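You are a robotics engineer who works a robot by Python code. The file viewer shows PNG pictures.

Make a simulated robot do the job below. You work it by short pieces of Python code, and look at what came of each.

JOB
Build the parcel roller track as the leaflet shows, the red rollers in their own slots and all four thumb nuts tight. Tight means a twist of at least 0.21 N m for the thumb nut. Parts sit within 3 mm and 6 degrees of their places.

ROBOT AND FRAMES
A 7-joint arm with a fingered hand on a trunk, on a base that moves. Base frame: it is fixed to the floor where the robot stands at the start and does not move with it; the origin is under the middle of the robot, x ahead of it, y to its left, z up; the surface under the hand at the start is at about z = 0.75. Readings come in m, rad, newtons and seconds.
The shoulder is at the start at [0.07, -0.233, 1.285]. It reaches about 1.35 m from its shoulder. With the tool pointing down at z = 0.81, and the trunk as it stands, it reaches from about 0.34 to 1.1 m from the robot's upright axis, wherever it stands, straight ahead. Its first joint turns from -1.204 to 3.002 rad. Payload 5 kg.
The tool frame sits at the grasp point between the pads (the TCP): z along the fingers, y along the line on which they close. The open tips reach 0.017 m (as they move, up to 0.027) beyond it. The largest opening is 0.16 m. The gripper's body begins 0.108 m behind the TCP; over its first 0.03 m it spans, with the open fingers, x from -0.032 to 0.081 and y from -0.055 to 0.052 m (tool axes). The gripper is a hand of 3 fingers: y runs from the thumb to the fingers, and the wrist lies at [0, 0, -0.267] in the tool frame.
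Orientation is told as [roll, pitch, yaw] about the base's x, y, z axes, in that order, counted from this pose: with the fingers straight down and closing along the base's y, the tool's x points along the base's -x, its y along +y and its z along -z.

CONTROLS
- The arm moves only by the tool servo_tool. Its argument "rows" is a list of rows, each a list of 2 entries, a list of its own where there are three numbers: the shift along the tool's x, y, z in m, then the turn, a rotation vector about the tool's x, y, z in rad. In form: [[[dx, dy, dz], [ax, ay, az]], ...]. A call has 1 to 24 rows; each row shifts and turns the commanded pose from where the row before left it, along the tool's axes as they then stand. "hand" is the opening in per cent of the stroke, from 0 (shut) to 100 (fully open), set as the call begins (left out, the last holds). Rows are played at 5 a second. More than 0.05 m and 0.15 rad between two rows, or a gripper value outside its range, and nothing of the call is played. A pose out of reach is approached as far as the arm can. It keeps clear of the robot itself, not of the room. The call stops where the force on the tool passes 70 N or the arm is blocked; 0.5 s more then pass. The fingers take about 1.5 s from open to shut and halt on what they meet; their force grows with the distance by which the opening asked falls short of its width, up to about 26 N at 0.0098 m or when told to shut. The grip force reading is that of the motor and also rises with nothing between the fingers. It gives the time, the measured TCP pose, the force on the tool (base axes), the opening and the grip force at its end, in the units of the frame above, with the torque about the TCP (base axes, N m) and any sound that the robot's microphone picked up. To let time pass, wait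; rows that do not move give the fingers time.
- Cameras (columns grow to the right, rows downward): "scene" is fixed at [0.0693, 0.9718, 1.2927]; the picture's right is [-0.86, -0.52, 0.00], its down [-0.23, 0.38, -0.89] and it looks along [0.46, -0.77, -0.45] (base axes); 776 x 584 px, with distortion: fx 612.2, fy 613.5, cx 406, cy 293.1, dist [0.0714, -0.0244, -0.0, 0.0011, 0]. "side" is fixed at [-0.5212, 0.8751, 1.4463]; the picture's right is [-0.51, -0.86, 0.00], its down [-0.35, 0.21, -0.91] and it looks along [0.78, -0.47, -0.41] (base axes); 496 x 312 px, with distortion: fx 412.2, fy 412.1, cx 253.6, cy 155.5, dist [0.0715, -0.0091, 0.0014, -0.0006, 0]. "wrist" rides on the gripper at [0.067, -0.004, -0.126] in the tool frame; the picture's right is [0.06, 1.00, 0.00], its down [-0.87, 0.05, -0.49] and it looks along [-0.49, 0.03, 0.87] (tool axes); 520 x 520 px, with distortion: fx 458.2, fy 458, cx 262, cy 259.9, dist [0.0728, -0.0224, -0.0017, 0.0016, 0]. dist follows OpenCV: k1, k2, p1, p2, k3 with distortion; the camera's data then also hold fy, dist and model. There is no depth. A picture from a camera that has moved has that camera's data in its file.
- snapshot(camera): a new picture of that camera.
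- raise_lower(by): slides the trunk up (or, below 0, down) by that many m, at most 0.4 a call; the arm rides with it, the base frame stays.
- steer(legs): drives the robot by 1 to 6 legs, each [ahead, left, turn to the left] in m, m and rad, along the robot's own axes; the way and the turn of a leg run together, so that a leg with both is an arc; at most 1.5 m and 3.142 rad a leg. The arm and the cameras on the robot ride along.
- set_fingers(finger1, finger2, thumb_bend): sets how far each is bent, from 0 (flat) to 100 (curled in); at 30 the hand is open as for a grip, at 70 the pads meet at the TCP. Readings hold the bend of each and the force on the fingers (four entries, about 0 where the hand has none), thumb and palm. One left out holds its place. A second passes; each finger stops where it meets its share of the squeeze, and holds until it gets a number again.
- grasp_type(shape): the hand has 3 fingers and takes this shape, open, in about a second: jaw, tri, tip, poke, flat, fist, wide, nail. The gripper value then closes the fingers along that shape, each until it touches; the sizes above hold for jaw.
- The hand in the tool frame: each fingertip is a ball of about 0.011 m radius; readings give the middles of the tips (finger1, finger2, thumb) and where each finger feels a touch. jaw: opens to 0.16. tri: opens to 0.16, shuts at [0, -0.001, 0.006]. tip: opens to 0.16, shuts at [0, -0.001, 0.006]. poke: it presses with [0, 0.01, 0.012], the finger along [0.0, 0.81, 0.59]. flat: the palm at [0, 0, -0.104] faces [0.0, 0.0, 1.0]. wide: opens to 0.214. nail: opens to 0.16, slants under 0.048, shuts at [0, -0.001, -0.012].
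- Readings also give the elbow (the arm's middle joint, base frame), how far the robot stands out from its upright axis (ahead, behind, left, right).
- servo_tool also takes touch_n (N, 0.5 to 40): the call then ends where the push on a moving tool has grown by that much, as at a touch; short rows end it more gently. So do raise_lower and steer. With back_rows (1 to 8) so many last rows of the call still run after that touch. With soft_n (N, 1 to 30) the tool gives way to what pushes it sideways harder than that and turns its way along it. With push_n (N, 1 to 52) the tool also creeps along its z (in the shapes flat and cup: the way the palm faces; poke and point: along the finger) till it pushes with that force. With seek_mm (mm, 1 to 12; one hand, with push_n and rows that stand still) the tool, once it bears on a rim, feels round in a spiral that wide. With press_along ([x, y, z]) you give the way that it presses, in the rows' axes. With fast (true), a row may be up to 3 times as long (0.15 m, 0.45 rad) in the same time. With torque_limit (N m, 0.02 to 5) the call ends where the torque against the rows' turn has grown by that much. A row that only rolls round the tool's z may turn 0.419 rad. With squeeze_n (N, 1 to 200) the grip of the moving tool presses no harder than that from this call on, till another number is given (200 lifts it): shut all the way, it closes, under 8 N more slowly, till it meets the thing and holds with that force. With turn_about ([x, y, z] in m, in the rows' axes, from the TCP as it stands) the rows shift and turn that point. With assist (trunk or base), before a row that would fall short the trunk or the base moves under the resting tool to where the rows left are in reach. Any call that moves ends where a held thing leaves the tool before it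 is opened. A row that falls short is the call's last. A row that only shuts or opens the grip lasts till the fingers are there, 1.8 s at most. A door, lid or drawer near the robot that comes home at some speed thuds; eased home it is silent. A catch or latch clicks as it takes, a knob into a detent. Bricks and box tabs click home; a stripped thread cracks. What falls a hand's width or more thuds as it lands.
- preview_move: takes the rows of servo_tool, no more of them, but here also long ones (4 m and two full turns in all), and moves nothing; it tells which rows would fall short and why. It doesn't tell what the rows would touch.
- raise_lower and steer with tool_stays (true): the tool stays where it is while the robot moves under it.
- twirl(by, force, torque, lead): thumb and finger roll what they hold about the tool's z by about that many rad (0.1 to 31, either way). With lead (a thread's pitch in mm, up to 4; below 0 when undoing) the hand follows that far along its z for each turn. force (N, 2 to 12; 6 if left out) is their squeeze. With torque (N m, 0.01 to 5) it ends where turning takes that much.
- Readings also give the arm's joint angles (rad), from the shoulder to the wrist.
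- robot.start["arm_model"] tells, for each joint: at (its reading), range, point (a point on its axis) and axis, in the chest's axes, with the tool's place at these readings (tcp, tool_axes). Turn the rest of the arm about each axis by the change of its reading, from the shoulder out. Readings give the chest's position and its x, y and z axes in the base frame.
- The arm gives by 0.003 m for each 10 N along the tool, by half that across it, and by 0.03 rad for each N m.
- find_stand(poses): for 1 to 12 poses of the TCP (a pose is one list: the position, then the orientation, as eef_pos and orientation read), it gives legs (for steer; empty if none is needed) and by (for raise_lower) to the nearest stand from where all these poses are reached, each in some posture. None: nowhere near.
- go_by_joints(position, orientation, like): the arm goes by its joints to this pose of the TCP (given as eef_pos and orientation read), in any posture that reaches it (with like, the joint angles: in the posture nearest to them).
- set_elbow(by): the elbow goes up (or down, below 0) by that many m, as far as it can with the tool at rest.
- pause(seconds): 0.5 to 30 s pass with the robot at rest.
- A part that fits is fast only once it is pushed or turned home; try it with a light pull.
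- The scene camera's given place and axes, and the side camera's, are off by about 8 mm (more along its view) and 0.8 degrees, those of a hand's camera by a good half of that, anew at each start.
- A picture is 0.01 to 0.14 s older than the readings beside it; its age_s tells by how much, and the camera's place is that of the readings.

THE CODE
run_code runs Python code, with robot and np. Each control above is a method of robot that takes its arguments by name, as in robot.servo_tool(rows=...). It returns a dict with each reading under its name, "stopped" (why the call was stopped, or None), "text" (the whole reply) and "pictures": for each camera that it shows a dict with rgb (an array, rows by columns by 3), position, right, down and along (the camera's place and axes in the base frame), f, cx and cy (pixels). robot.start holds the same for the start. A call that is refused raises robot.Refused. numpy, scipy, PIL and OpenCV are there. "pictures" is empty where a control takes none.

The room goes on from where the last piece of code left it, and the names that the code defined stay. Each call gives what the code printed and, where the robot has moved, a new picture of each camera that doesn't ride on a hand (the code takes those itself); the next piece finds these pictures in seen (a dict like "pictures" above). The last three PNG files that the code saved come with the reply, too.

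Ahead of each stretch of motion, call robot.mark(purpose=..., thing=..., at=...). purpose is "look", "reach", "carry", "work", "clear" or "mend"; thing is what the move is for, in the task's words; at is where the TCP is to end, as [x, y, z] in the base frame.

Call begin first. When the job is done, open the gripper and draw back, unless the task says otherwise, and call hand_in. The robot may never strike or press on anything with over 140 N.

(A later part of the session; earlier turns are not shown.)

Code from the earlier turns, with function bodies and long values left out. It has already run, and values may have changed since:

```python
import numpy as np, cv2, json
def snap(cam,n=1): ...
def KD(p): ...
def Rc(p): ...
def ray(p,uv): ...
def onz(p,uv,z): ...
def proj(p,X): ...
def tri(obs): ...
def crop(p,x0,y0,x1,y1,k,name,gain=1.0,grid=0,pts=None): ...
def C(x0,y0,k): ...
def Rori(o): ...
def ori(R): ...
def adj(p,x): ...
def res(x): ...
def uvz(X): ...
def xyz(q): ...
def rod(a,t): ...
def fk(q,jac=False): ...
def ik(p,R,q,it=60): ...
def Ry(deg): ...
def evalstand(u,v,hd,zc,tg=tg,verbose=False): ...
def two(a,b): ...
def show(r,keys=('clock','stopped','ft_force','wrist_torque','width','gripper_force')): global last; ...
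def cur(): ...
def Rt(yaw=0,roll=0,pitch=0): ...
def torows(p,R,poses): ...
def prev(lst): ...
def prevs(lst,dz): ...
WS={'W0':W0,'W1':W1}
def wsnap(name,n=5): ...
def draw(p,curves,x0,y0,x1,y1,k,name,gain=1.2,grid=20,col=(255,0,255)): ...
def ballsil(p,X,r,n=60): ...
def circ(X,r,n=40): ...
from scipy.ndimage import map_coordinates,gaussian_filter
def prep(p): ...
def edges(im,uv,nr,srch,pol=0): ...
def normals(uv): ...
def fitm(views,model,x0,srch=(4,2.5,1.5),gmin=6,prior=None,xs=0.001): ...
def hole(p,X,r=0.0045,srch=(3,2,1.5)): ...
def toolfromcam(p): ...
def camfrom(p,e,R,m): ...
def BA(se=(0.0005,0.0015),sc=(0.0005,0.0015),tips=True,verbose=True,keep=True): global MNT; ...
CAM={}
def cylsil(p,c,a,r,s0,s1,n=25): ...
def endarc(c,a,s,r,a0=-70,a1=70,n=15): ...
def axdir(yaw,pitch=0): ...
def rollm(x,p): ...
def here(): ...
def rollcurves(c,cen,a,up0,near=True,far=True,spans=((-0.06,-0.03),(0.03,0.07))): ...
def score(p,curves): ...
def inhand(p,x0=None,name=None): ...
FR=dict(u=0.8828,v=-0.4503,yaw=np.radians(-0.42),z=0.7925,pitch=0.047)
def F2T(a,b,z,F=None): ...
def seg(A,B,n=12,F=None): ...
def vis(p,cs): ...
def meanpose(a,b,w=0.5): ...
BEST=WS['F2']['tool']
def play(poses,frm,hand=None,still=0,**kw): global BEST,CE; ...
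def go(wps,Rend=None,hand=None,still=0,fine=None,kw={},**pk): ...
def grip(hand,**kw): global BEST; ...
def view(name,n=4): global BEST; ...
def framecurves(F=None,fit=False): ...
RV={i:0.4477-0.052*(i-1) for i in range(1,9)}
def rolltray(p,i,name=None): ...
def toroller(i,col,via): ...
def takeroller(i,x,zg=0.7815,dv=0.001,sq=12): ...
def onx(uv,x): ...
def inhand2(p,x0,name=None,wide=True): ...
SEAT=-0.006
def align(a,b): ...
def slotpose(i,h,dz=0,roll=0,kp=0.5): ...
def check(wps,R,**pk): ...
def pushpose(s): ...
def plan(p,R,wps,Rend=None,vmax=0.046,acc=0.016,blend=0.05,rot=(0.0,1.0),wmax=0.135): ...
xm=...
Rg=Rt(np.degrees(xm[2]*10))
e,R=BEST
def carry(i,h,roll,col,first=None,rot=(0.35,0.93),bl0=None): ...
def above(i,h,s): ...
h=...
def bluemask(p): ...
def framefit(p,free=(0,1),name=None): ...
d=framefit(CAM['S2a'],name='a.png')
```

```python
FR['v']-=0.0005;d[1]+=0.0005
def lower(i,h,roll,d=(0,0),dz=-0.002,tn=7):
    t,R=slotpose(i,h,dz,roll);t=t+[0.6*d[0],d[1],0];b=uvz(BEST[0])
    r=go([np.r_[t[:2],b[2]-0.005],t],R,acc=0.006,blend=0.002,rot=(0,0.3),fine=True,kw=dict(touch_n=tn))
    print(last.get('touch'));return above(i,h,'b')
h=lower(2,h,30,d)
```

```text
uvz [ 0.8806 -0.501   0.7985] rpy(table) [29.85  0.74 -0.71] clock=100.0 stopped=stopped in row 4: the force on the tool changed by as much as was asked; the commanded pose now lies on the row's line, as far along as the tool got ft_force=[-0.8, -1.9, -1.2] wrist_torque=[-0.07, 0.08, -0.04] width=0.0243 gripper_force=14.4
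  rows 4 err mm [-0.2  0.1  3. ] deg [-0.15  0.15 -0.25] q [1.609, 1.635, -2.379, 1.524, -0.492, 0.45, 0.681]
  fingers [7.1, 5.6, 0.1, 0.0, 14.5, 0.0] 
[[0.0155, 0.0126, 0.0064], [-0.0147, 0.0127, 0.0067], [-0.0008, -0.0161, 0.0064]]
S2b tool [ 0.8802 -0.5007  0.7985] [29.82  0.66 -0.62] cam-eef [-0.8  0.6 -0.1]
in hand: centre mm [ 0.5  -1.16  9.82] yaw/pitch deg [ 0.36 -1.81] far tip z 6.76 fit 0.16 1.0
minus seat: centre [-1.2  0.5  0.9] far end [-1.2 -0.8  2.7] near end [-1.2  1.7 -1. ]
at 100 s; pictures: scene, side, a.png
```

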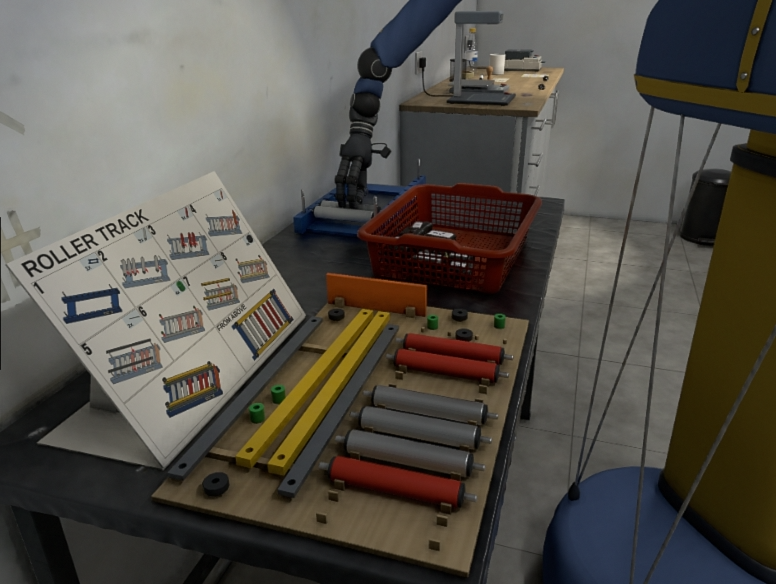

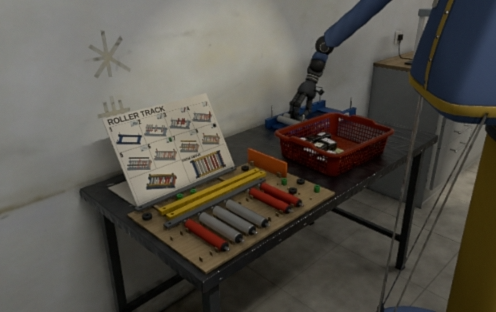

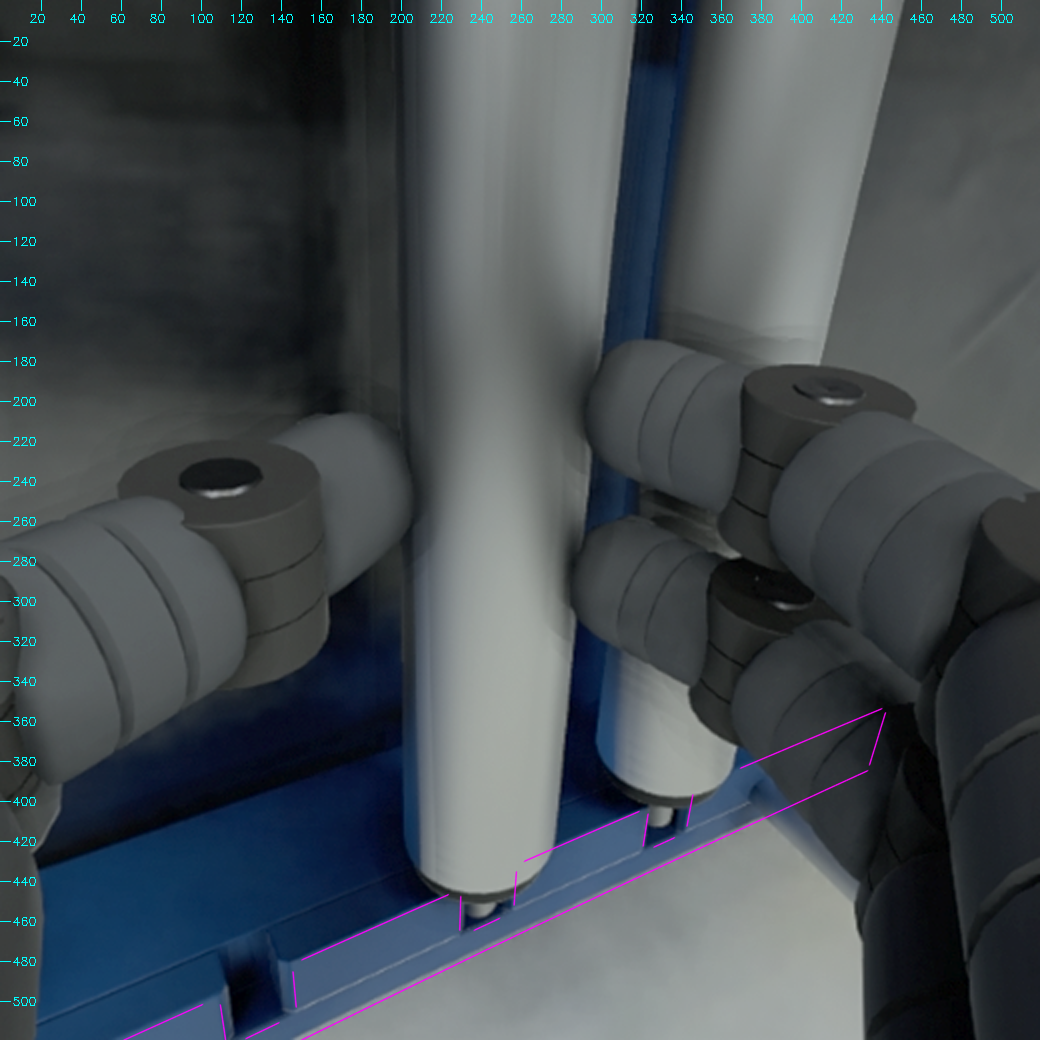

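```python
def pickpose(x,roll,hy=0.0005,hz=0.0082,back=0):
    R=Rt(np.degrees(x[2]*10),roll);return np.array([x[0],x[1],0.7735])-uvz(R@[0,hy,hz+back]),R
def leave_and_reach(i,col,roll,opn=20.5,hand=20,hy=0.0005,done='grey'):
    b=uvz(BEST[0]);zt=uvz(BEST[1][:,2]);robot.mark(purpose='clear',thing=done+' roller',at=list(xyz(b-zt*0.04)))
    grip(opn)
    r=go([b-zt*0.035],None,acc=0.012,fine=False)
    p=view(f'L{i}');draw(p,vis(p,framecurves()),0,0,520,520,1.5,'l.png',1.4)
    t,R=pickpose([0.479,RV[i],0],roll,hy,back=0.028);z2=uvz(R[:,2])
    robot.mark(purpose='reach',thing=col+' roller',at=list(xyz(t+z2*0.028)))
    wps=[np.r_[(b-zt*0.11)[:2],0.915]]+([(0.62,-0.02,0.915)] if RV[i]>0.2 else [])+[t-z2*0.1,t]
    pk=dict(blend=[0.06]+[0.2]*(len(wps)-3)+[0.06],rot=(0.1,0.7),vmax=0.049,acc=0.02)
    if not check(wps,R,**pk):return
    r=go(wps,R,hand=hand if abs(hand-opn)>2 else None,**pk)
    p=view(f'R{i}a');return rolltray(p,i,'a.png')
x=leave_and_reach(5,'grey',10,opn=20);print(last['fingertips'])
```

```text
uvz [ 0.8816 -0.4971  0.7991] rpy(table) [29.85  0.69 -0.71] clock=101.0 stopped=None ft_force=[0.3, 0.0, 0.1] wrist_torque=[0.02, 0.01, 0.02] width=0.0303 gripper_force=0.1
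  fingers [0.0, 0.0, 0.0, 0.0, 0.6, 0.0] 
  tips [[0.0149, 0.0246, 0.006], [-0.0151, 0.0258, 0.0061], [-0.0002, -0.0283, 0.0055]]
uvz [ 0.8805 -0.5194  0.8289] rpy(table) [29.85  0.69 -0.71] clock=102.4 stopped=None ft_force=[-0.2, 0.2, 0.5] wrist_torque=[0.04, -0.03, -0.01] width=0.0317 gripper_force=0.0
  rows 4 err mm [ 0.1 -1.3  0.1] deg [-0.   -0.04  0.  ] q [1.468, 1.684, -2.173, 1.539, -0.571, 0.463, 0.641]
  fingers [0.0, 0.0, 0.0, 0.1, 0.0, 0.0] 
L5 tool [ 0.8799 -0.5192  0.8289] [29.84  0.64 -0.68] cam-eef [-1.2  0.3 -0.1]
preview: every row is in reach
uvz [0.4787 0.2341 0.8085] rpy(table) [ 9.91 -0.23  0.21] clock=108.0 stopped=None ft_force=[0.9, -0.4, 0.0] wrist_torque=[-0.01, 0.02, 0.01] width=0.0316 gripper_force=0.0
  rows 23 err mm [-0.3  1.2 -0.6] deg [-0.09 -0.23  0.21] q [1.363, 0.368, -1.941, 1.859, -1.04, -0.408, 2.1]
  fingers [0.0, 0.0, 0.1, 0.0, 0.0, 0.0] 
R5a tool [0.4784 0.2338 0.8084] [ 9.91 -0.19  0.16] cam-eef [-0.5 -0.6 -0.2]
roller 5 u,v [0.4781 0.2394] yaw 0.01 fit 0.17 0.99
[[0.0158, 0.027, 0.0064], [-0.0154, 0.027, 0.0059], [-0.0002, -0.0283, 0.0055]]
at 108 s; pictures: scene, side, l.png, a.png
```

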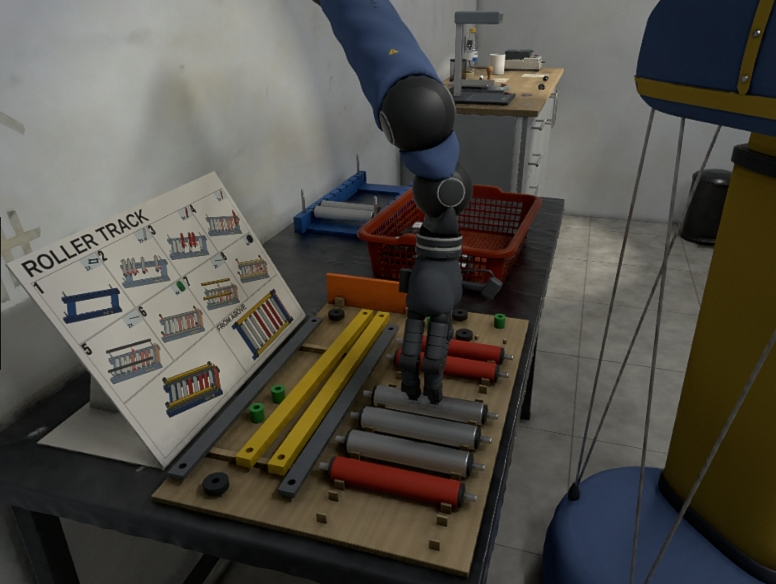

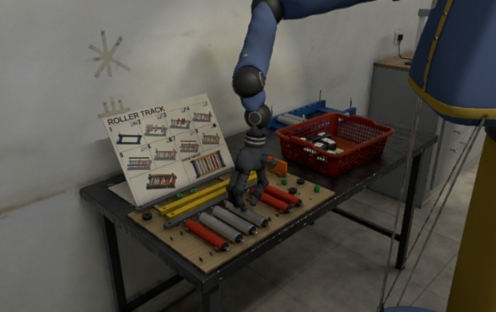

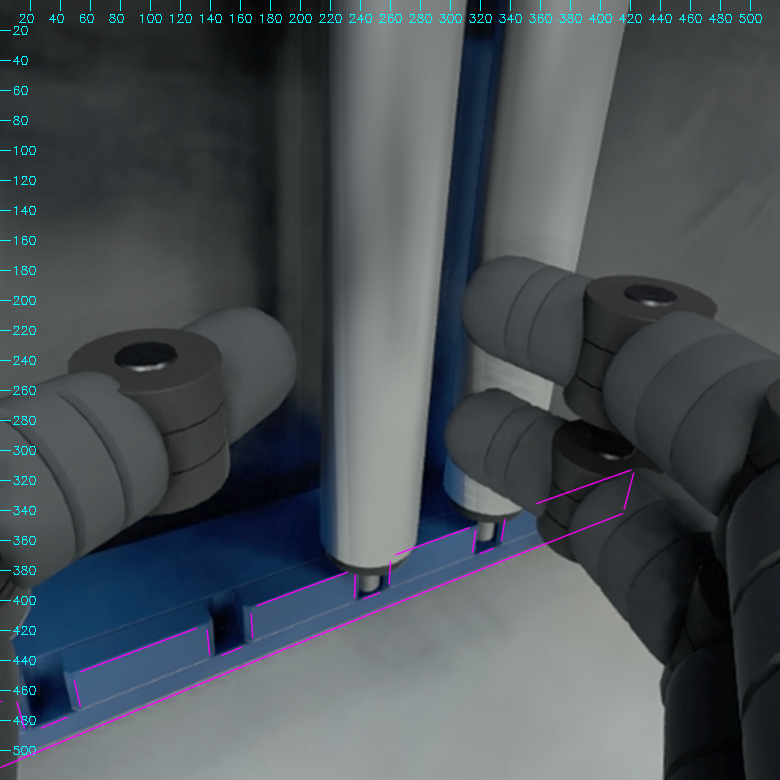

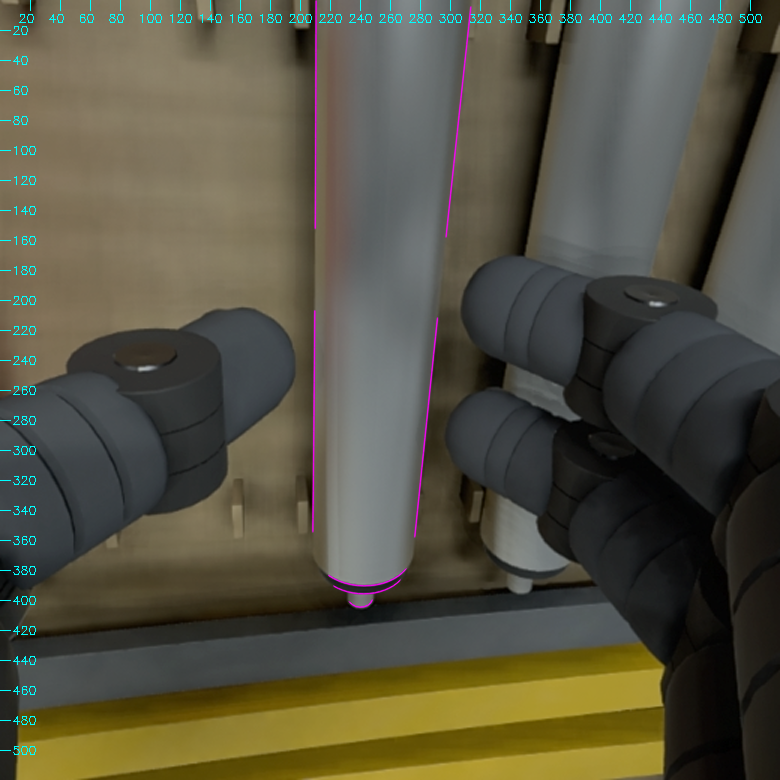

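```python
def takeroller(i,x,roll,hy=0.0012,hz=0.008,sq=12):
    x=x.copy();x[0]=0.5*(x[0]+0.479)
    t,R=pickpose(x,roll,hy,hz)
    r=go([t],R,acc=0.007,fine=True,rot=(0,0.5))
    r=grip(0,squeeze_n=sq)
    p=view(f'R{i}b');e,R=BEST;h=np.r_[R.T@(xyz((x[0],x[1],0.7735))-e),0,0];print('expected',np.round(h[:3]*1000,1),last['touch'])
    return inhand2(WS[f'R{i}b'],h,'a.png')
h=takeroller(5,x,10)
```

```text
uvz [0.4778 0.2372 0.7837] rpy(table) [ 9.85 -0.23  0.21] clock=109.1 stopped=None ft_force=[-0.4, -0.2, 2.9] wrist_torque=[-0.04, -0.04, 0.0] width=0.0318 gripper_force=0.0
  rows 4 err mm [-0.8  0.4  2.5] deg [-0.14 -0.23  0.2 ] q [1.326, 0.354, -1.955, 1.812, -1.007, -0.424, 2.061]
  fingers [0.0, 0.1, 0.0, 0.1, 2.7, 0.1] 
uvz [0.4771 0.2367 0.7816] rpy(table) [ 9.85 -0.23  0.21] clock=110.0 stopped=None ft_force=[-0.1, -1.6, 1.1] wrist_torque=[-0.01, 0.01, 0.01] width=0.0264 gripper_force=12.0
  fingers [4.7, 4.4, 0.0, 0.1, 10.5, 0.1] 
  tips [[0.0154, 0.0231, 0.0059], [-0.015, 0.0222, 0.0059], [-0.0001, -0.0245, 0.0049]]
R5b tool [0.4775 0.2364 0.7817] [ 9.79 -0.2   0.22] cam-eef [ 0.7 -0.6  0.2]
expected [-1.1  1.6  8.6] [[0.0147, 0.0144, 0.006], [-0.0151, 0.0153, 0.0065], [0.0001, -0.016, 0.0067]]
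in hand: centre mm [-1.08 -0.12  8.18] yaw/pitch deg [-0.22  0.11] far tip z 8.37 fit 0.19 1.0
at 110 s; pictures: scene, side, a.png
```

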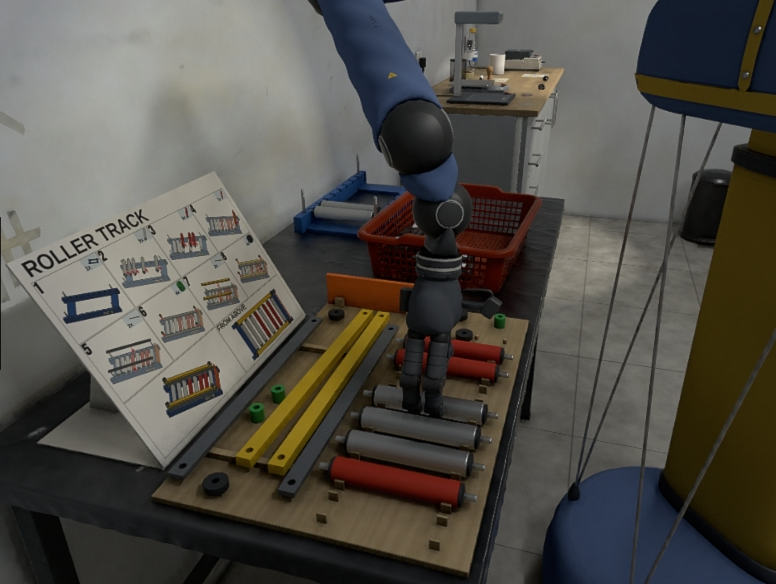

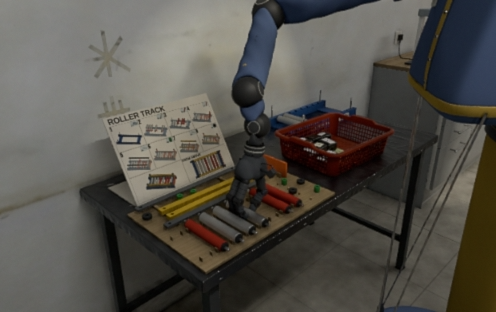

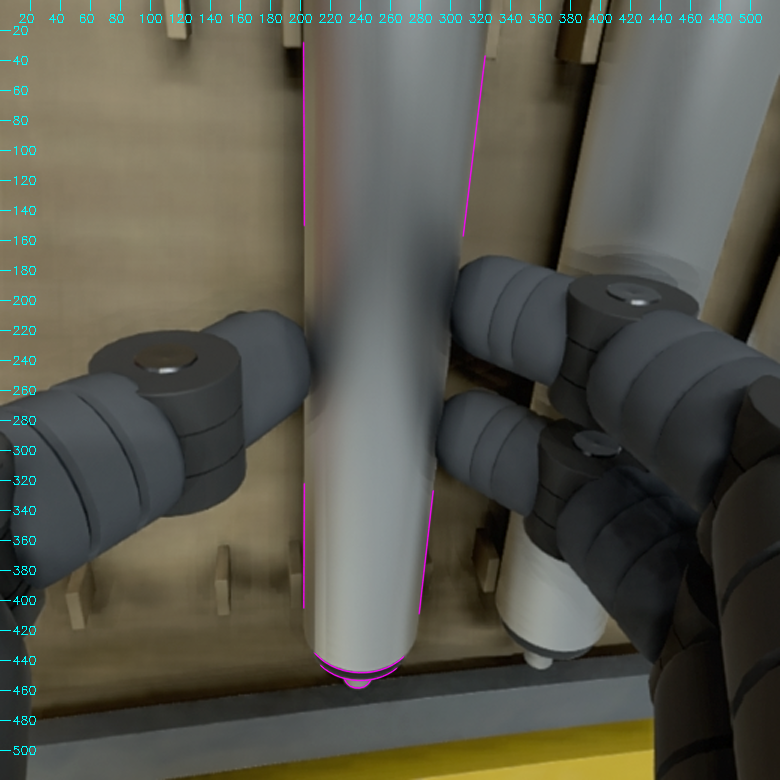

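```python
h=carry(3,h,27,'grey');d=framefit(CAM['S3a']) if not last['stopped'] else None
```

```text
preview: every row is in reach
uvz [ 0.8768 -0.5489  0.8126] rpy(table) [27.16 -0.4  -0.25] clock=116.8 stopped=None ft_force=[0.3, 0.0, -1.5] wrist_torque=[0.01, 0.01, 0.0] width=0.0265 gripper_force=11.9
  rows 26 err mm [-2.5 -2.  -3.2] deg [ 0.16 -0.25  0.06] q [1.44, 1.686, -2.183, 1.52, -0.559, 0.438, 0.607]
  fingers [4.5, 4.4, 0.0, 0.1, 9.4, 0.0] 
S3a tool [ 0.8776 -0.5492  0.8126] [27.11 -0.36 -0.3 ] cam-eef [ 1.5 -0.7 -0.1]
in hand: centre mm [-1.08 -0.04  9.63] yaw/pitch deg [-0.29 -0.27] far tip z 9.17 fit 0.28 1.0
minus seat: centre [-1.7 -1.6 15.5] far end [-1.7 -1.9 16.3] near end [-1.7 -1.3 14.7]
frame offset in this view mm [1.58 1.69] fit 0.3 0.92 n 79
at 117 s; pictures: scene, side, a.png
```

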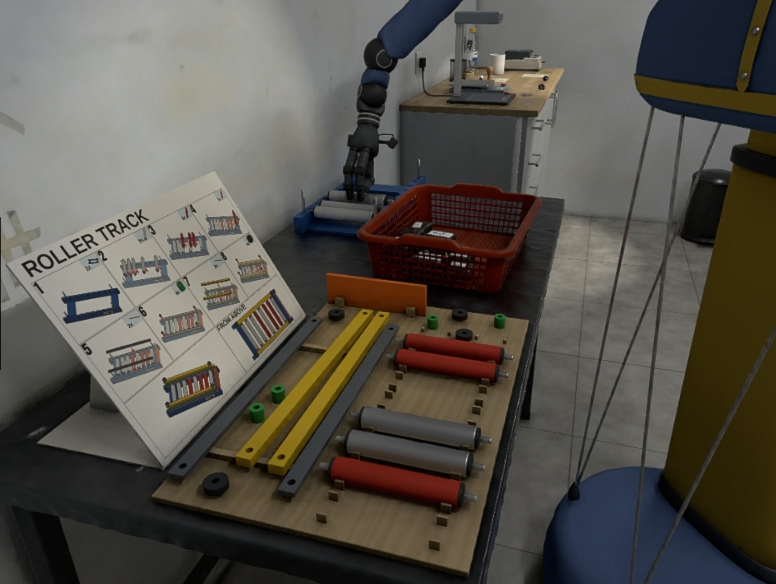

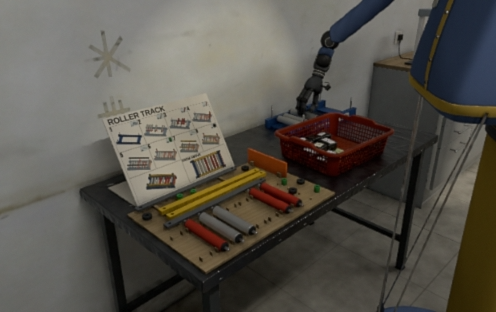

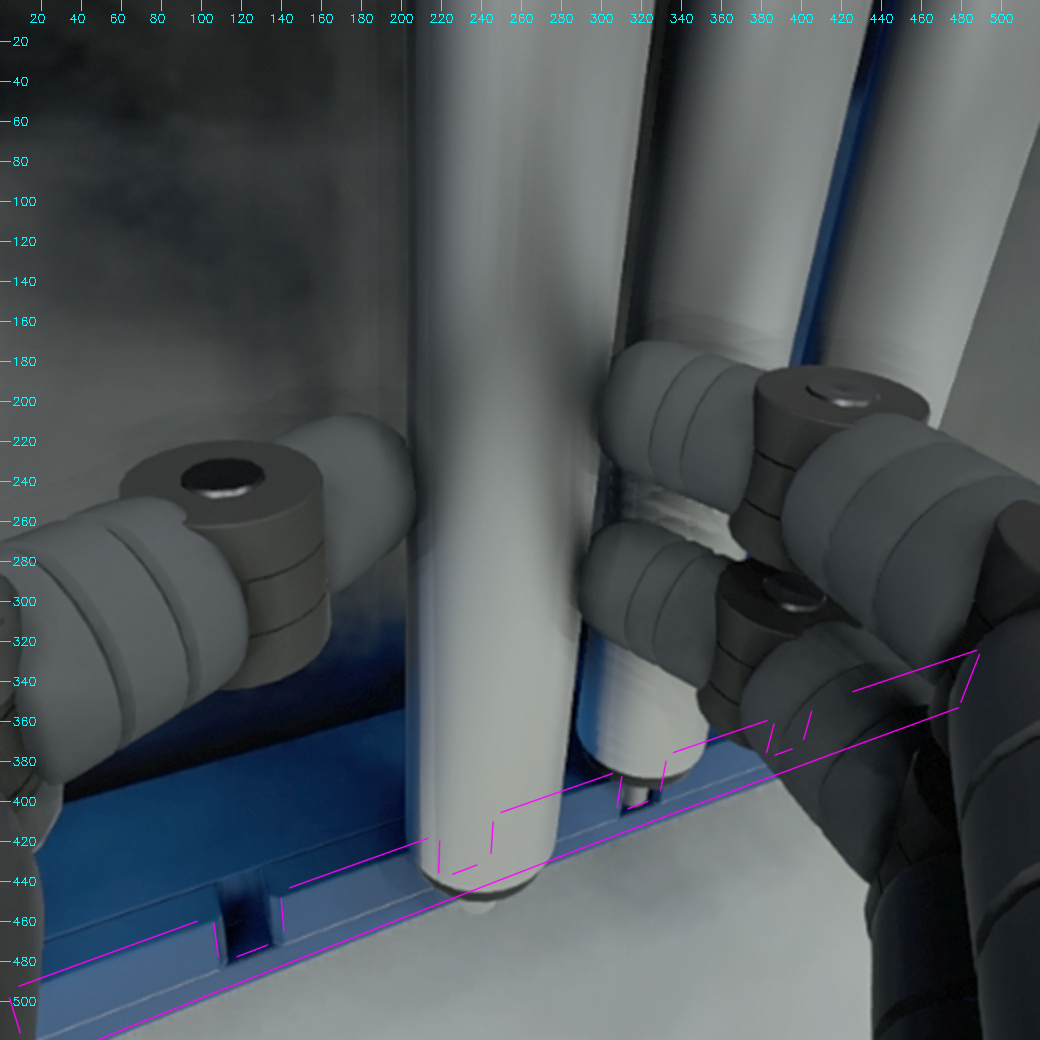

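```python
p=CAM['S3a'];F=dict(FR);F['u']+=d[0];F['v']+=d[1]
draw(p,vis(p,framecurves(F)),60,360,380,520,4.5,'a.png',1.6);crop(p,60,360,380,520,4.5,'b.png',1.6,20)
framefit(CAM['L5']);framefit(CAM['S2b'])
```

```text
frame offset in this view mm [-0.89  0.13] fit 0.31 0.99 n 131
frame offset in this view mm [-1.26 -0.16] fit 0.31 1.0 n 94
at 117 s; pictures: a.png, b.png
```

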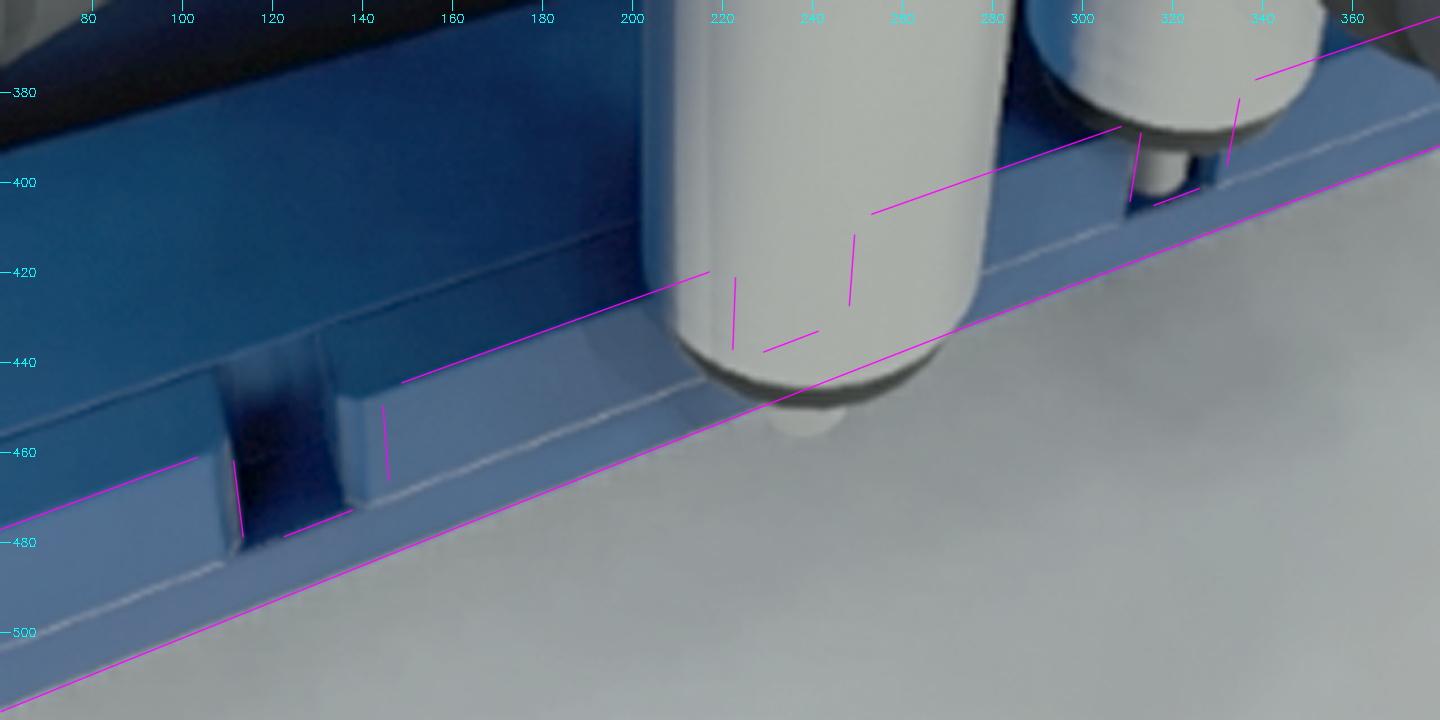

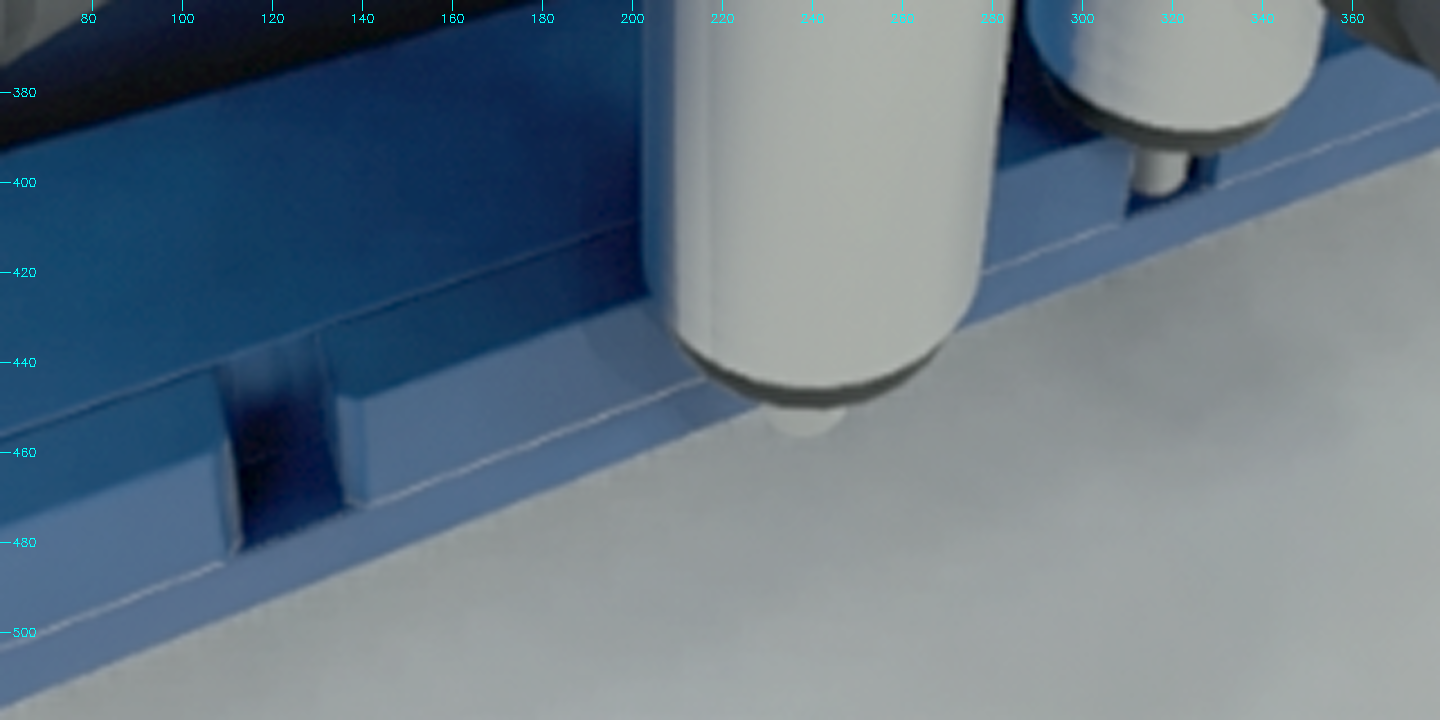

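```python
def framecurves(F=None):
    F=F or FR;o=[]
    for sg in(-1,1):
        o+=[seg((sg*F['wo'],F['e'],0),(sg*F['wo'],-0.39,0),120,F),seg((sg*(F['wi']+.002),F['e'],0),(sg*(F['wo']-.002),F['e'],0),8,F)]
        o+=[seg((sg*F['wi'],F['e']-.002,0),(sg*F['wi'],0.02,0),12,F)]
        for i in range(8):
            b=-i*F['pitch']
            o+=[seg((sg*F['wi'],b-0.009,0),(sg*F['wi'],b-0.038,0),8,F)]
            o+=[seg((sg*(F['wi']+.001),b+d,-0.0018),(sg*(F['wb']-.001),b+d,-0.0018),9,F) for d in(-0.0046,0.0046)]+[seg((sg*F['wb'],b-0.003,0),(sg*F['wb'],b+0.003,0),5,F)]
    return o
for vn in ('F1','F2','F7','F8','S2a','S2b','L5'):framefit(CAM[vn])
d=framefit(CAM['S3a']);d[1]=np.clip(d[1],-0.0007,0.0007)
h=lower(3,h,27,d)
```

```text
frame offset in this view mm [0.86 0.11] fit 0.31 0.99 n 177
frame offset in this view mm [ 0.74 -0.48] fit 0.29 0.96 n 101
frame offset in this view mm [ 0.54 -0.05] fit 0.31 0.98 n 124
frame offset in this view mm [-0.94 -0.44] fit 0.27 0.98 n 337
frame offset in this view mm [-1.02  0.12] fit 0.4 0.98 n 99
frame offset in this view mm [-1.24  0.13] fit 0.29 0.99 n 101
frame offset in this view mm [-0.89  0.28] fit 0.47 0.99 n 149
frame offset in this view mm [1.56 0.14] fit 0.33 0.99 n 88
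uvz [ 0.88   -0.5459  0.797 ] rpy(table) [26.93  0.29 -0.42] clock=117.9 stopped=None ft_force=[-0.8, -4.1, 2.8] wrist_torque=[0.05, 0.02, -0.01] width=0.0264 gripper_force=11.9
  rows 4 err mm [-0.3  1.6  1.9] deg [-0.07  0.3  -0.26] q [1.421, 1.651, -2.206, 1.492, -0.518, 0.454, 0.63]
  fingers [4.8, 5.0, 0.1, 0.1, 11.6, 0.0] 
[[0.0151, 0.0139, 0.0074], [-0.0151, 0.0141, 0.0064], [-0.0004, -0.0152, 0.0073]]
S3b tool [ 0.8796 -0.5458  0.7974] [26.92  0.26 -0.33] cam-eef [-0.7  0.2  0.8]
in hand: centre mm [-1.08 -0.38  8.52] yaw/pitch deg [-0.12 -0.05] far tip z 8.44 fit 0.3 1.0
minus seat: centre [0.3 1.  1.1] far end [0.3 1.1 0.7] near end [0.3 1.  1.6]
at 118 s; pictures: scene, side, a.png
```

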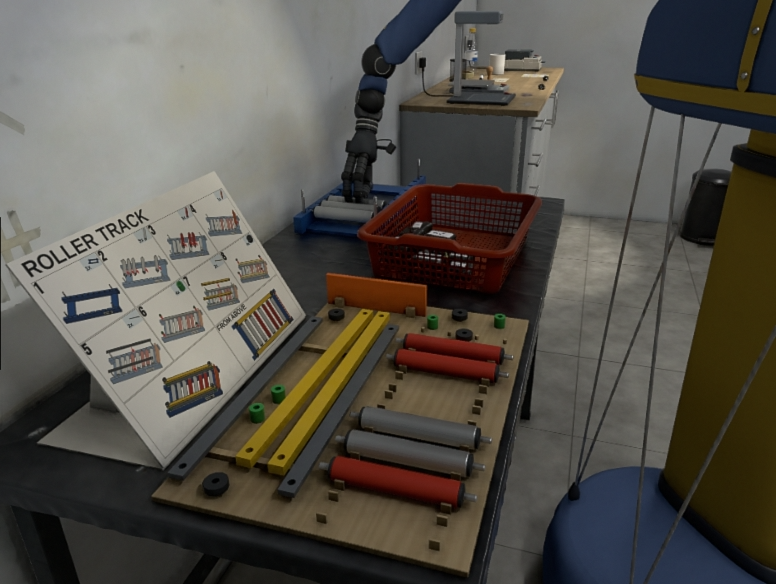

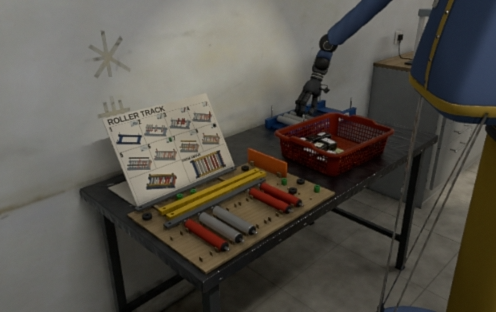

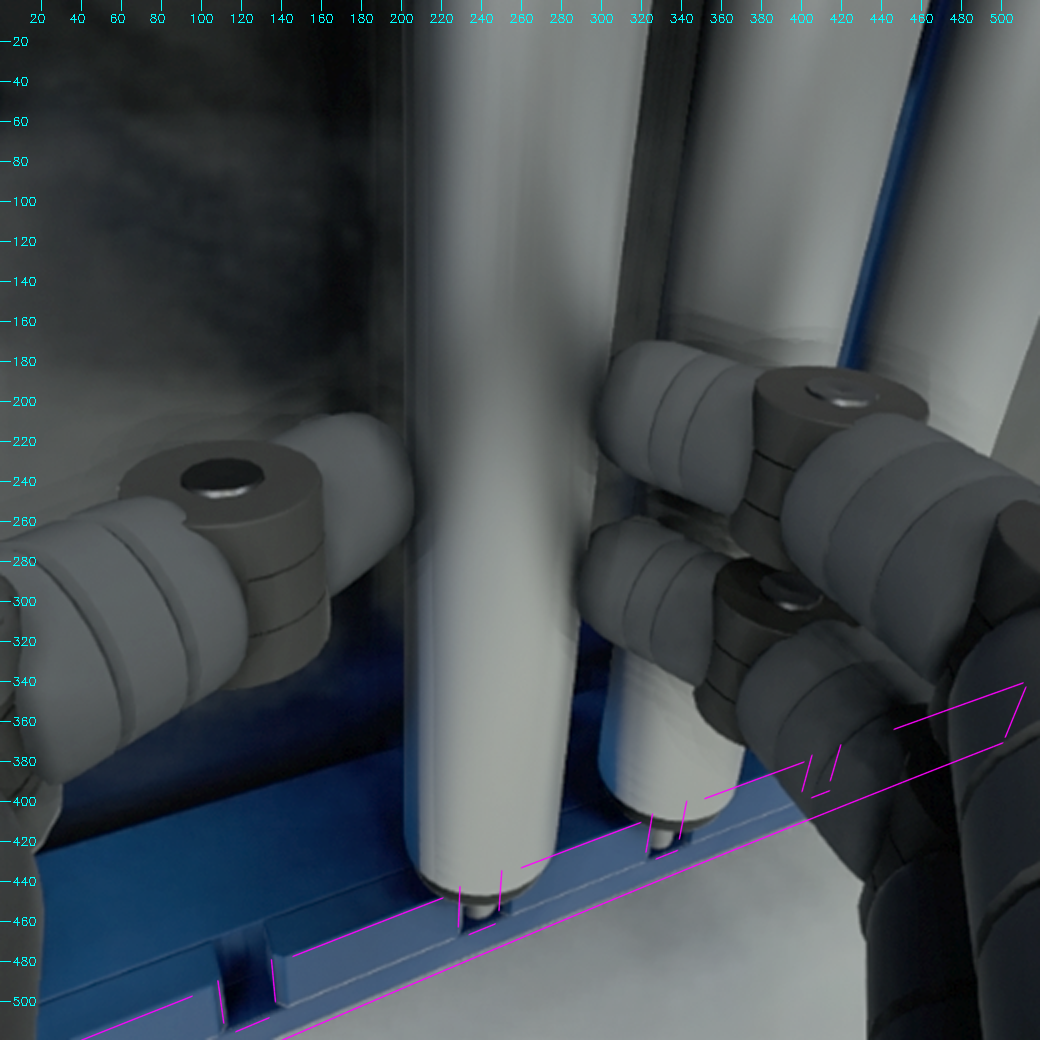

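```python
def leave_and_reach(i,col,roll,opn=20,hand=None,hy=0.001,done='grey'):
    b=uvz(BEST[0]);zt=uvz(BEST[1][:,2]);robot.mark(purpose='clear',thing=done+' roller',at=list(xyz(b-zt*0.04)))
    if opn: grip(opn)
    t,R=pickpose([0.479,RV[i],0],roll,hy,back=0.028);z2=uvz(R[:,2])
    robot.mark(purpose='reach',thing=col+' roller',at=list(xyz(t+z2*0.028)))
    wps=[np.r_[(b-zt*0.07)[:2]*[1,1],0.93]]+([(0.62,-0.02,0.915)] if RV[i]>0.2 else [])+[t-z2*0.11,t]
    wps=[b-zt*0.05]+wps
    pk=dict(blend=[0.02,0.05]+[0.2]*(len(wps)-4)+[0.06],rot=(0.12,0.7),vmax=0.049,acc=0.018)
    if not check(wps,R,**pk):return
    r=go(wps,R,hand=hand,**pk)
    p=view(f'R{i}a');return rolltray(p,i,'b.png')
x=leave_and_reach(4,'grey',10)
if x is not None and not last['stopped'] and abs(x[1]-RV[4])<0.003: h=takeroller(4,x,10)
```

```text
uvz [ 0.8809 -0.548   0.7972] rpy(table) [26.93  0.23 -0.42] clock=120.0 stopped=None ft_force=[0.4, -0.5, -0.3] wrist_torque=[0.01, 0.01, -0.01] width=0.0323 gripper_force=0.1
  fingers [0.0, 0.0, 0.1, 0.0, 0.0, 0.0] 
  tips [[0.0144, 0.0256, 0.0061], [-0.0151, 0.0262, 0.0066], [0.0004, -0.0285, 0.0045]]
preview: every row is in reach
uvz [0.478  0.2826 0.8074] rpy(table) [10.14  0.11 -0.08] clock=126.9 stopped=None ft_force=[-0.8, -0.3, -0.5] wrist_torque=[-0.03, 0.04, -0.06] width=0.0324 gripper_force=0.0
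  rows 26 err mm [-1.  -1.8 -1.6] deg [ 0.14  0.11 -0.08] q [1.346, 0.305, -1.901, 1.754, -1.056, -0.374, 2.072]
  fingers [0.0, 0.0, 0.0, 0.0, 0.0, 0.0] 
R4a tool [0.4781 0.2826 0.8073] [10.07  0.18 -0.06] cam-eef [ 0.2  0.  -0.3]
roller 4 u,v [0.479  0.2907] yaw -0.04 fit 0.29 1.0
uvz [0.4784 0.2888 0.7835] rpy(table) [10.14  0.11 -0.08] clock=128.1 stopped=None ft_force=[-0.3, -0.5, 0.9] wrist_torque=[0.02, -0.02, 0.0] width=0.0324 gripper_force=0.1
  rows 4 err mm [-0.7  0.7  2.3] deg [ 0.14  0.11 -0.03] q [1.316, 0.291, -1.906, 1.709, -1.031, -0.382, 2.037]
  fingers [0.1, 0.0, 0.1, 0.0, 0.0, 0.0] 
uvz [0.4783 0.2887 0.7836] rpy(table) [10.14  0.11 -0.08] clock=129.2 stopped=None ft_force=[-0.7, -0.8, -0.9] wrist_torque=[0.04, -0.01, 0.01] width=0.0251 gripper_force=12.0
  fingers [4.3, 5.0, 0.1, 0.0, 10.2, 0.1] 
  tips [[0.0147, 0.0232, 0.0057], [-0.0154, 0.0228, 0.0058], [0.0003, -0.0239, 0.0052]]
R4b tool [0.4784 0.2889 0.784 ] [10.11  0.12 -0.02] cam-eef [0.1 0.4 0.7]
expected [-0.6 -0.1 10.6] [[0.0149, 0.0159, 0.007], [-0.0148, 0.0148, 0.0069], [-0.0003, -0.0149, 0.0071]]
in hand: centre mm [-0.64 -0.04 10.24] yaw/pitch deg [0.01 0.09] far tip z 10.39 fit 0.19 1.0
at 129 s; pictures: scene, side, b.png, a.png
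```

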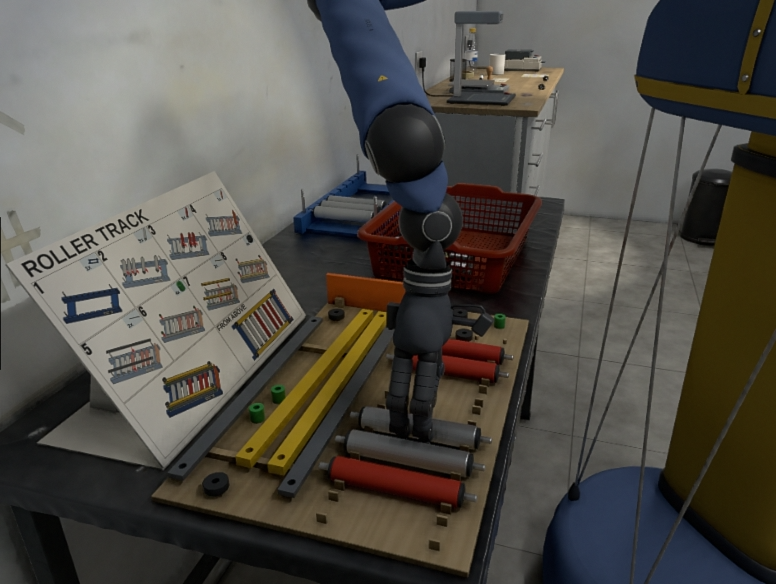

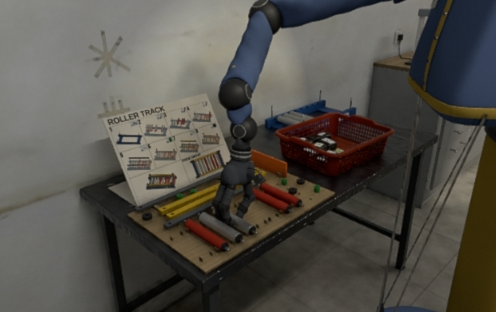

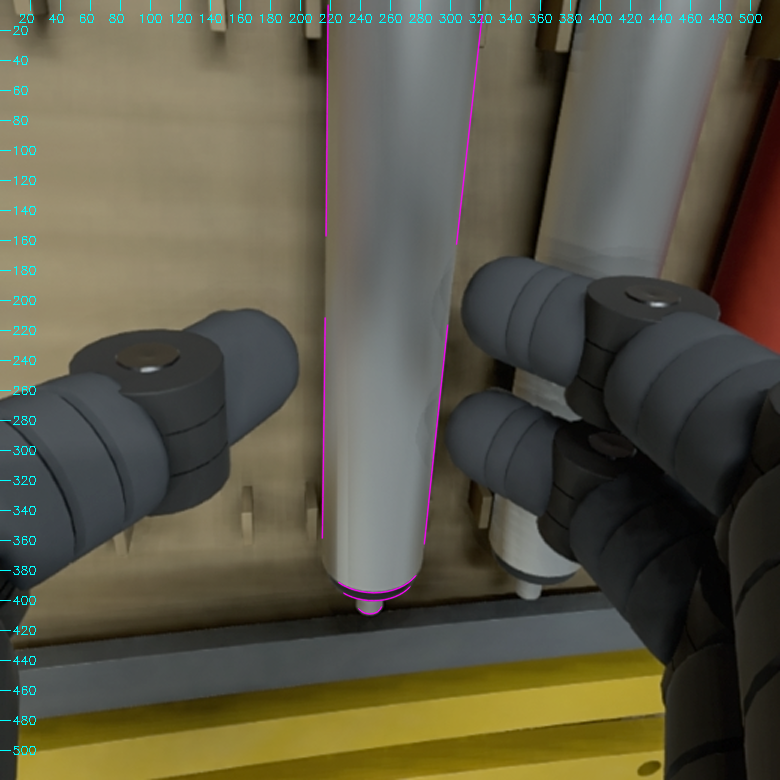

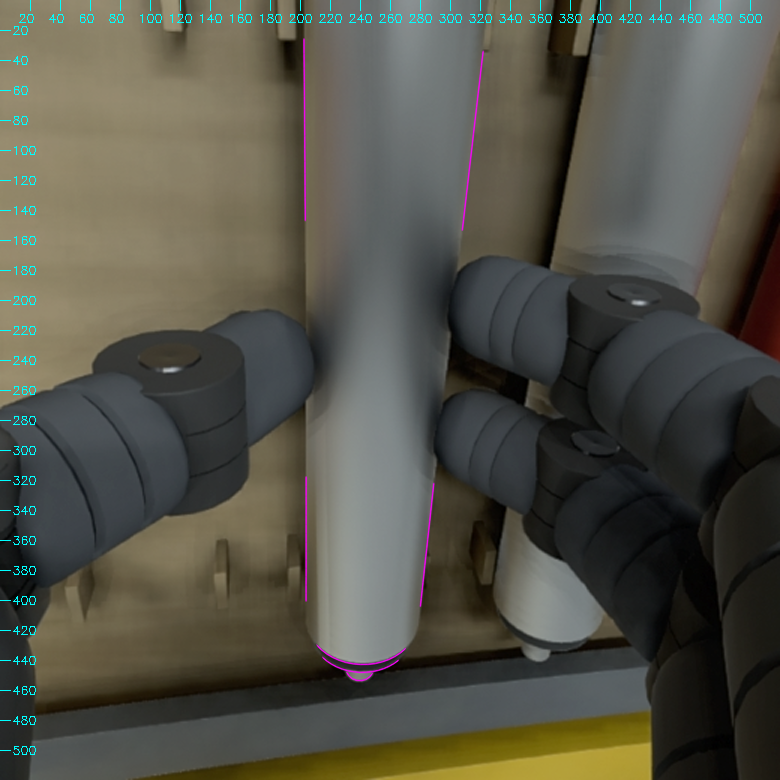

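```python
def deeper(i,h,dz):
    b=uvz(BEST[0]);zt=uvz(BEST[1][:,2])
    play(plan(*BEST,[xyz(b+zt*dz)],None,acc=0.003),BEST,hand=0,squeeze_n=2)
    grip(0,squeeze_n=12)
    p=view(f'R{i}c');return inhand2(WS[f'R{i}c'],h-[0,0,dz,0,0],'a.png')
h=deeper(4,h,0.003)
```

```text
uvz [0.4784 0.2892 0.783 ] rpy(table) [10.14  0.11 -0.08] clock=130.1 stopped=None ft_force=[-0.7, -1.6, 4.5] wrist_torque=[-0.05, -0.02, 0.03] width=0.0259 gripper_force=2.4
  rows 2 err mm [-0.  -0.2  2. ] deg [ 0.04 -0.   -0.06] q [1.314, 0.291, -1.906, 1.705, -1.031, -0.384, 2.033]
  fingers [1.7, 2.6, 0.0, 0.0, 5.7, 0.0] 
uvz [0.4786 0.2894 0.7829] rpy(table) [10.14  0.11 -0.08] clock=130.7 stopped=None ft_force=[-0.4, -1.7, 4.4] wrist_torque=[0.01, -0.01, 0.03] width=0.0253 gripper_force=12.0
  fingers [4.9, 6.0, 0.0, 0.0, 12.2, 0.1] 
  tips [[0.0149, 0.0228, 0.006], [-0.0154, 0.0228, 0.0058], [0.0001, -0.0238, 0.0054]]
R4c tool [0.4786 0.2899 0.7826] [10.12  0.11 -0.06] cam-eef [ 0.1  1.  -0.7]
in hand: centre mm [-0.64 -0.21  9.45] yaw/pitch deg [-0.01  0.06] far tip z 9.54 fit 0.27 1.0
at 131 s; pictures: scene, side, a.png
```

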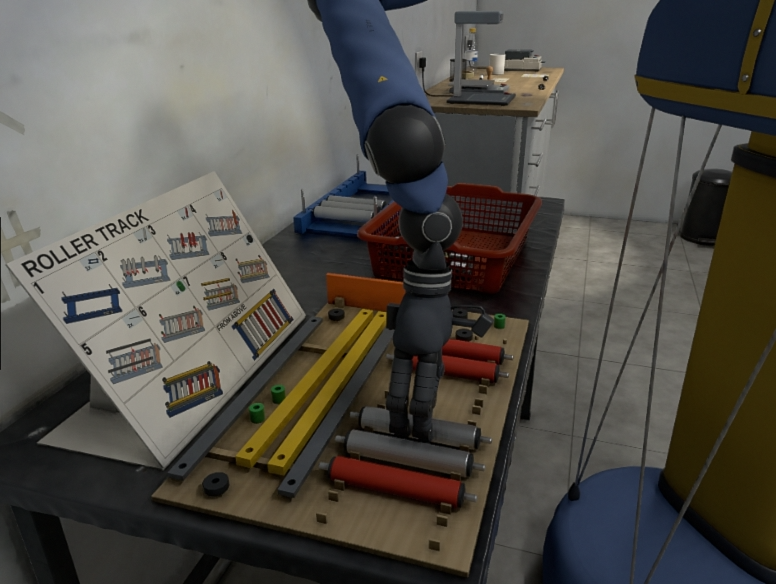

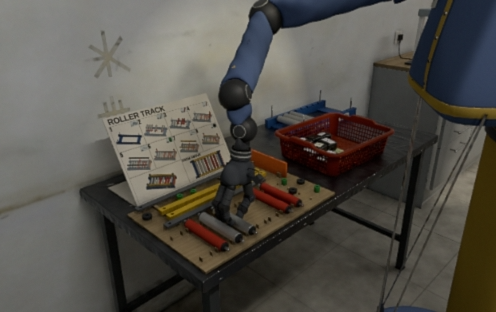

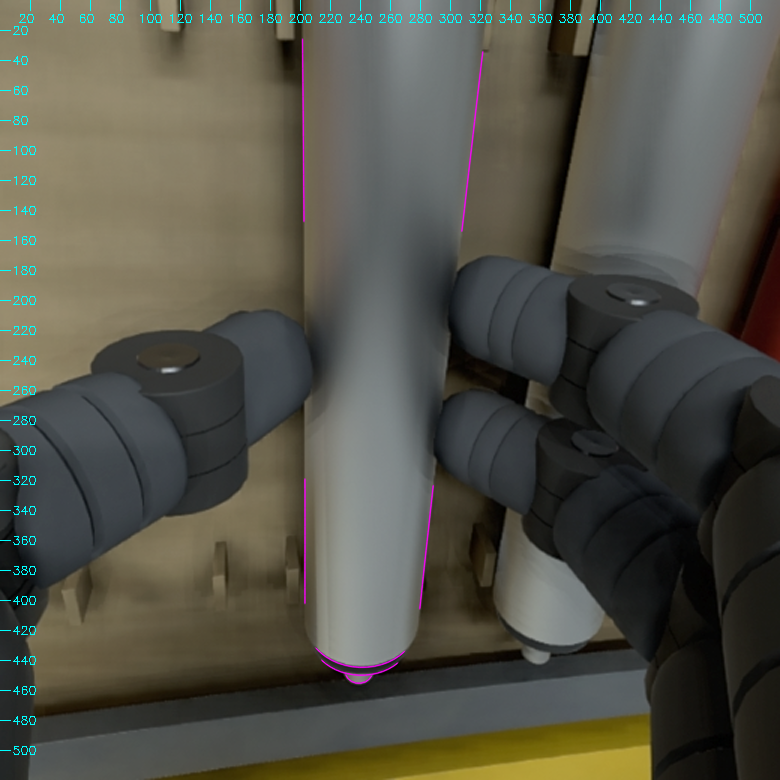

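```python
robot.mark(purpose='carry',thing='grey roller',at=list(xyz((0.881,-0.635,0.80))))
b=uvz(BEST[0]);r=go([b+[0,-0.002,0.018]],None,acc=0.007,fine=False)
p=view('R4d');h=inhand2(WS['R4d'],h);print(last['fingertips'],last['touch'])
for vn,hx in (('W7',0),('F1',0),('F2',0),('F6',0)):print(vn,end=' ');inhand2(WS[vn],[hx,-0.0027,0.011,0,0])
```

```text
uvz [0.4779 0.2884 0.7988] rpy(table) [10.14  0.11 -0.08] clock=131.6 stopped=None ft_force=[-0.3, -0.1, -1.8] wrist_torque=[-0.03, -0.01, 0.0] width=0.0251 gripper_force=12.0
  rows 3 err mm [-0.7  0.5 -1.8] deg [ 0.02  0.04 -0.01] q [1.337, 0.297, -1.904, 1.731, -1.044, -0.375, 2.058]
  fingers [4.6, 5.9, 0.1, 0.0, 10.6, 0.0] 
R4d tool [0.4779 0.2885 0.7993] [10.16  0.15 -0.07] cam-eef [-0.   0.3  1.1]
in hand: centre mm [-0.64 -0.06  9.95] yaw/pitch deg [-0.26 -0.1 ] far tip z 9.78 fit 0.23 1.0
[[0.0149, 0.0228, 0.006], [-0.0154, 0.0228, 0.0058], [0.0001, -0.0238, 0.0054]] [[0.0153, 0.0144, 0.007], [-0.0145, 0.0156, 0.0061], [0.0007, -0.015, 0.0059]]
W7 in hand: centre mm [ 0.   -2.7  10.01] yaw/pitch deg [ 0.11 -0.29] far tip z 9.52 fit 0.2 0.97
F1 in hand: centre mm [ 0.   -2.49 10.2 ] yaw/pitch deg [ 0.2  -0.29] far tip z 9.71 fit 0.27 0.98
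F2 in hand: centre mm [ 0.   -2.53 10.3 ] yaw/pitch deg [ 0.23 -0.31] far tip z 9.79 fit 0.3 1.0
F6 in hand: centre mm [ 0.   -3.05 12.39] yaw/pitch deg [ 0.39 -2.3 ] far tip z 8.5 fit 0.28 1.0
at 132 s; pictures: scene, side
```

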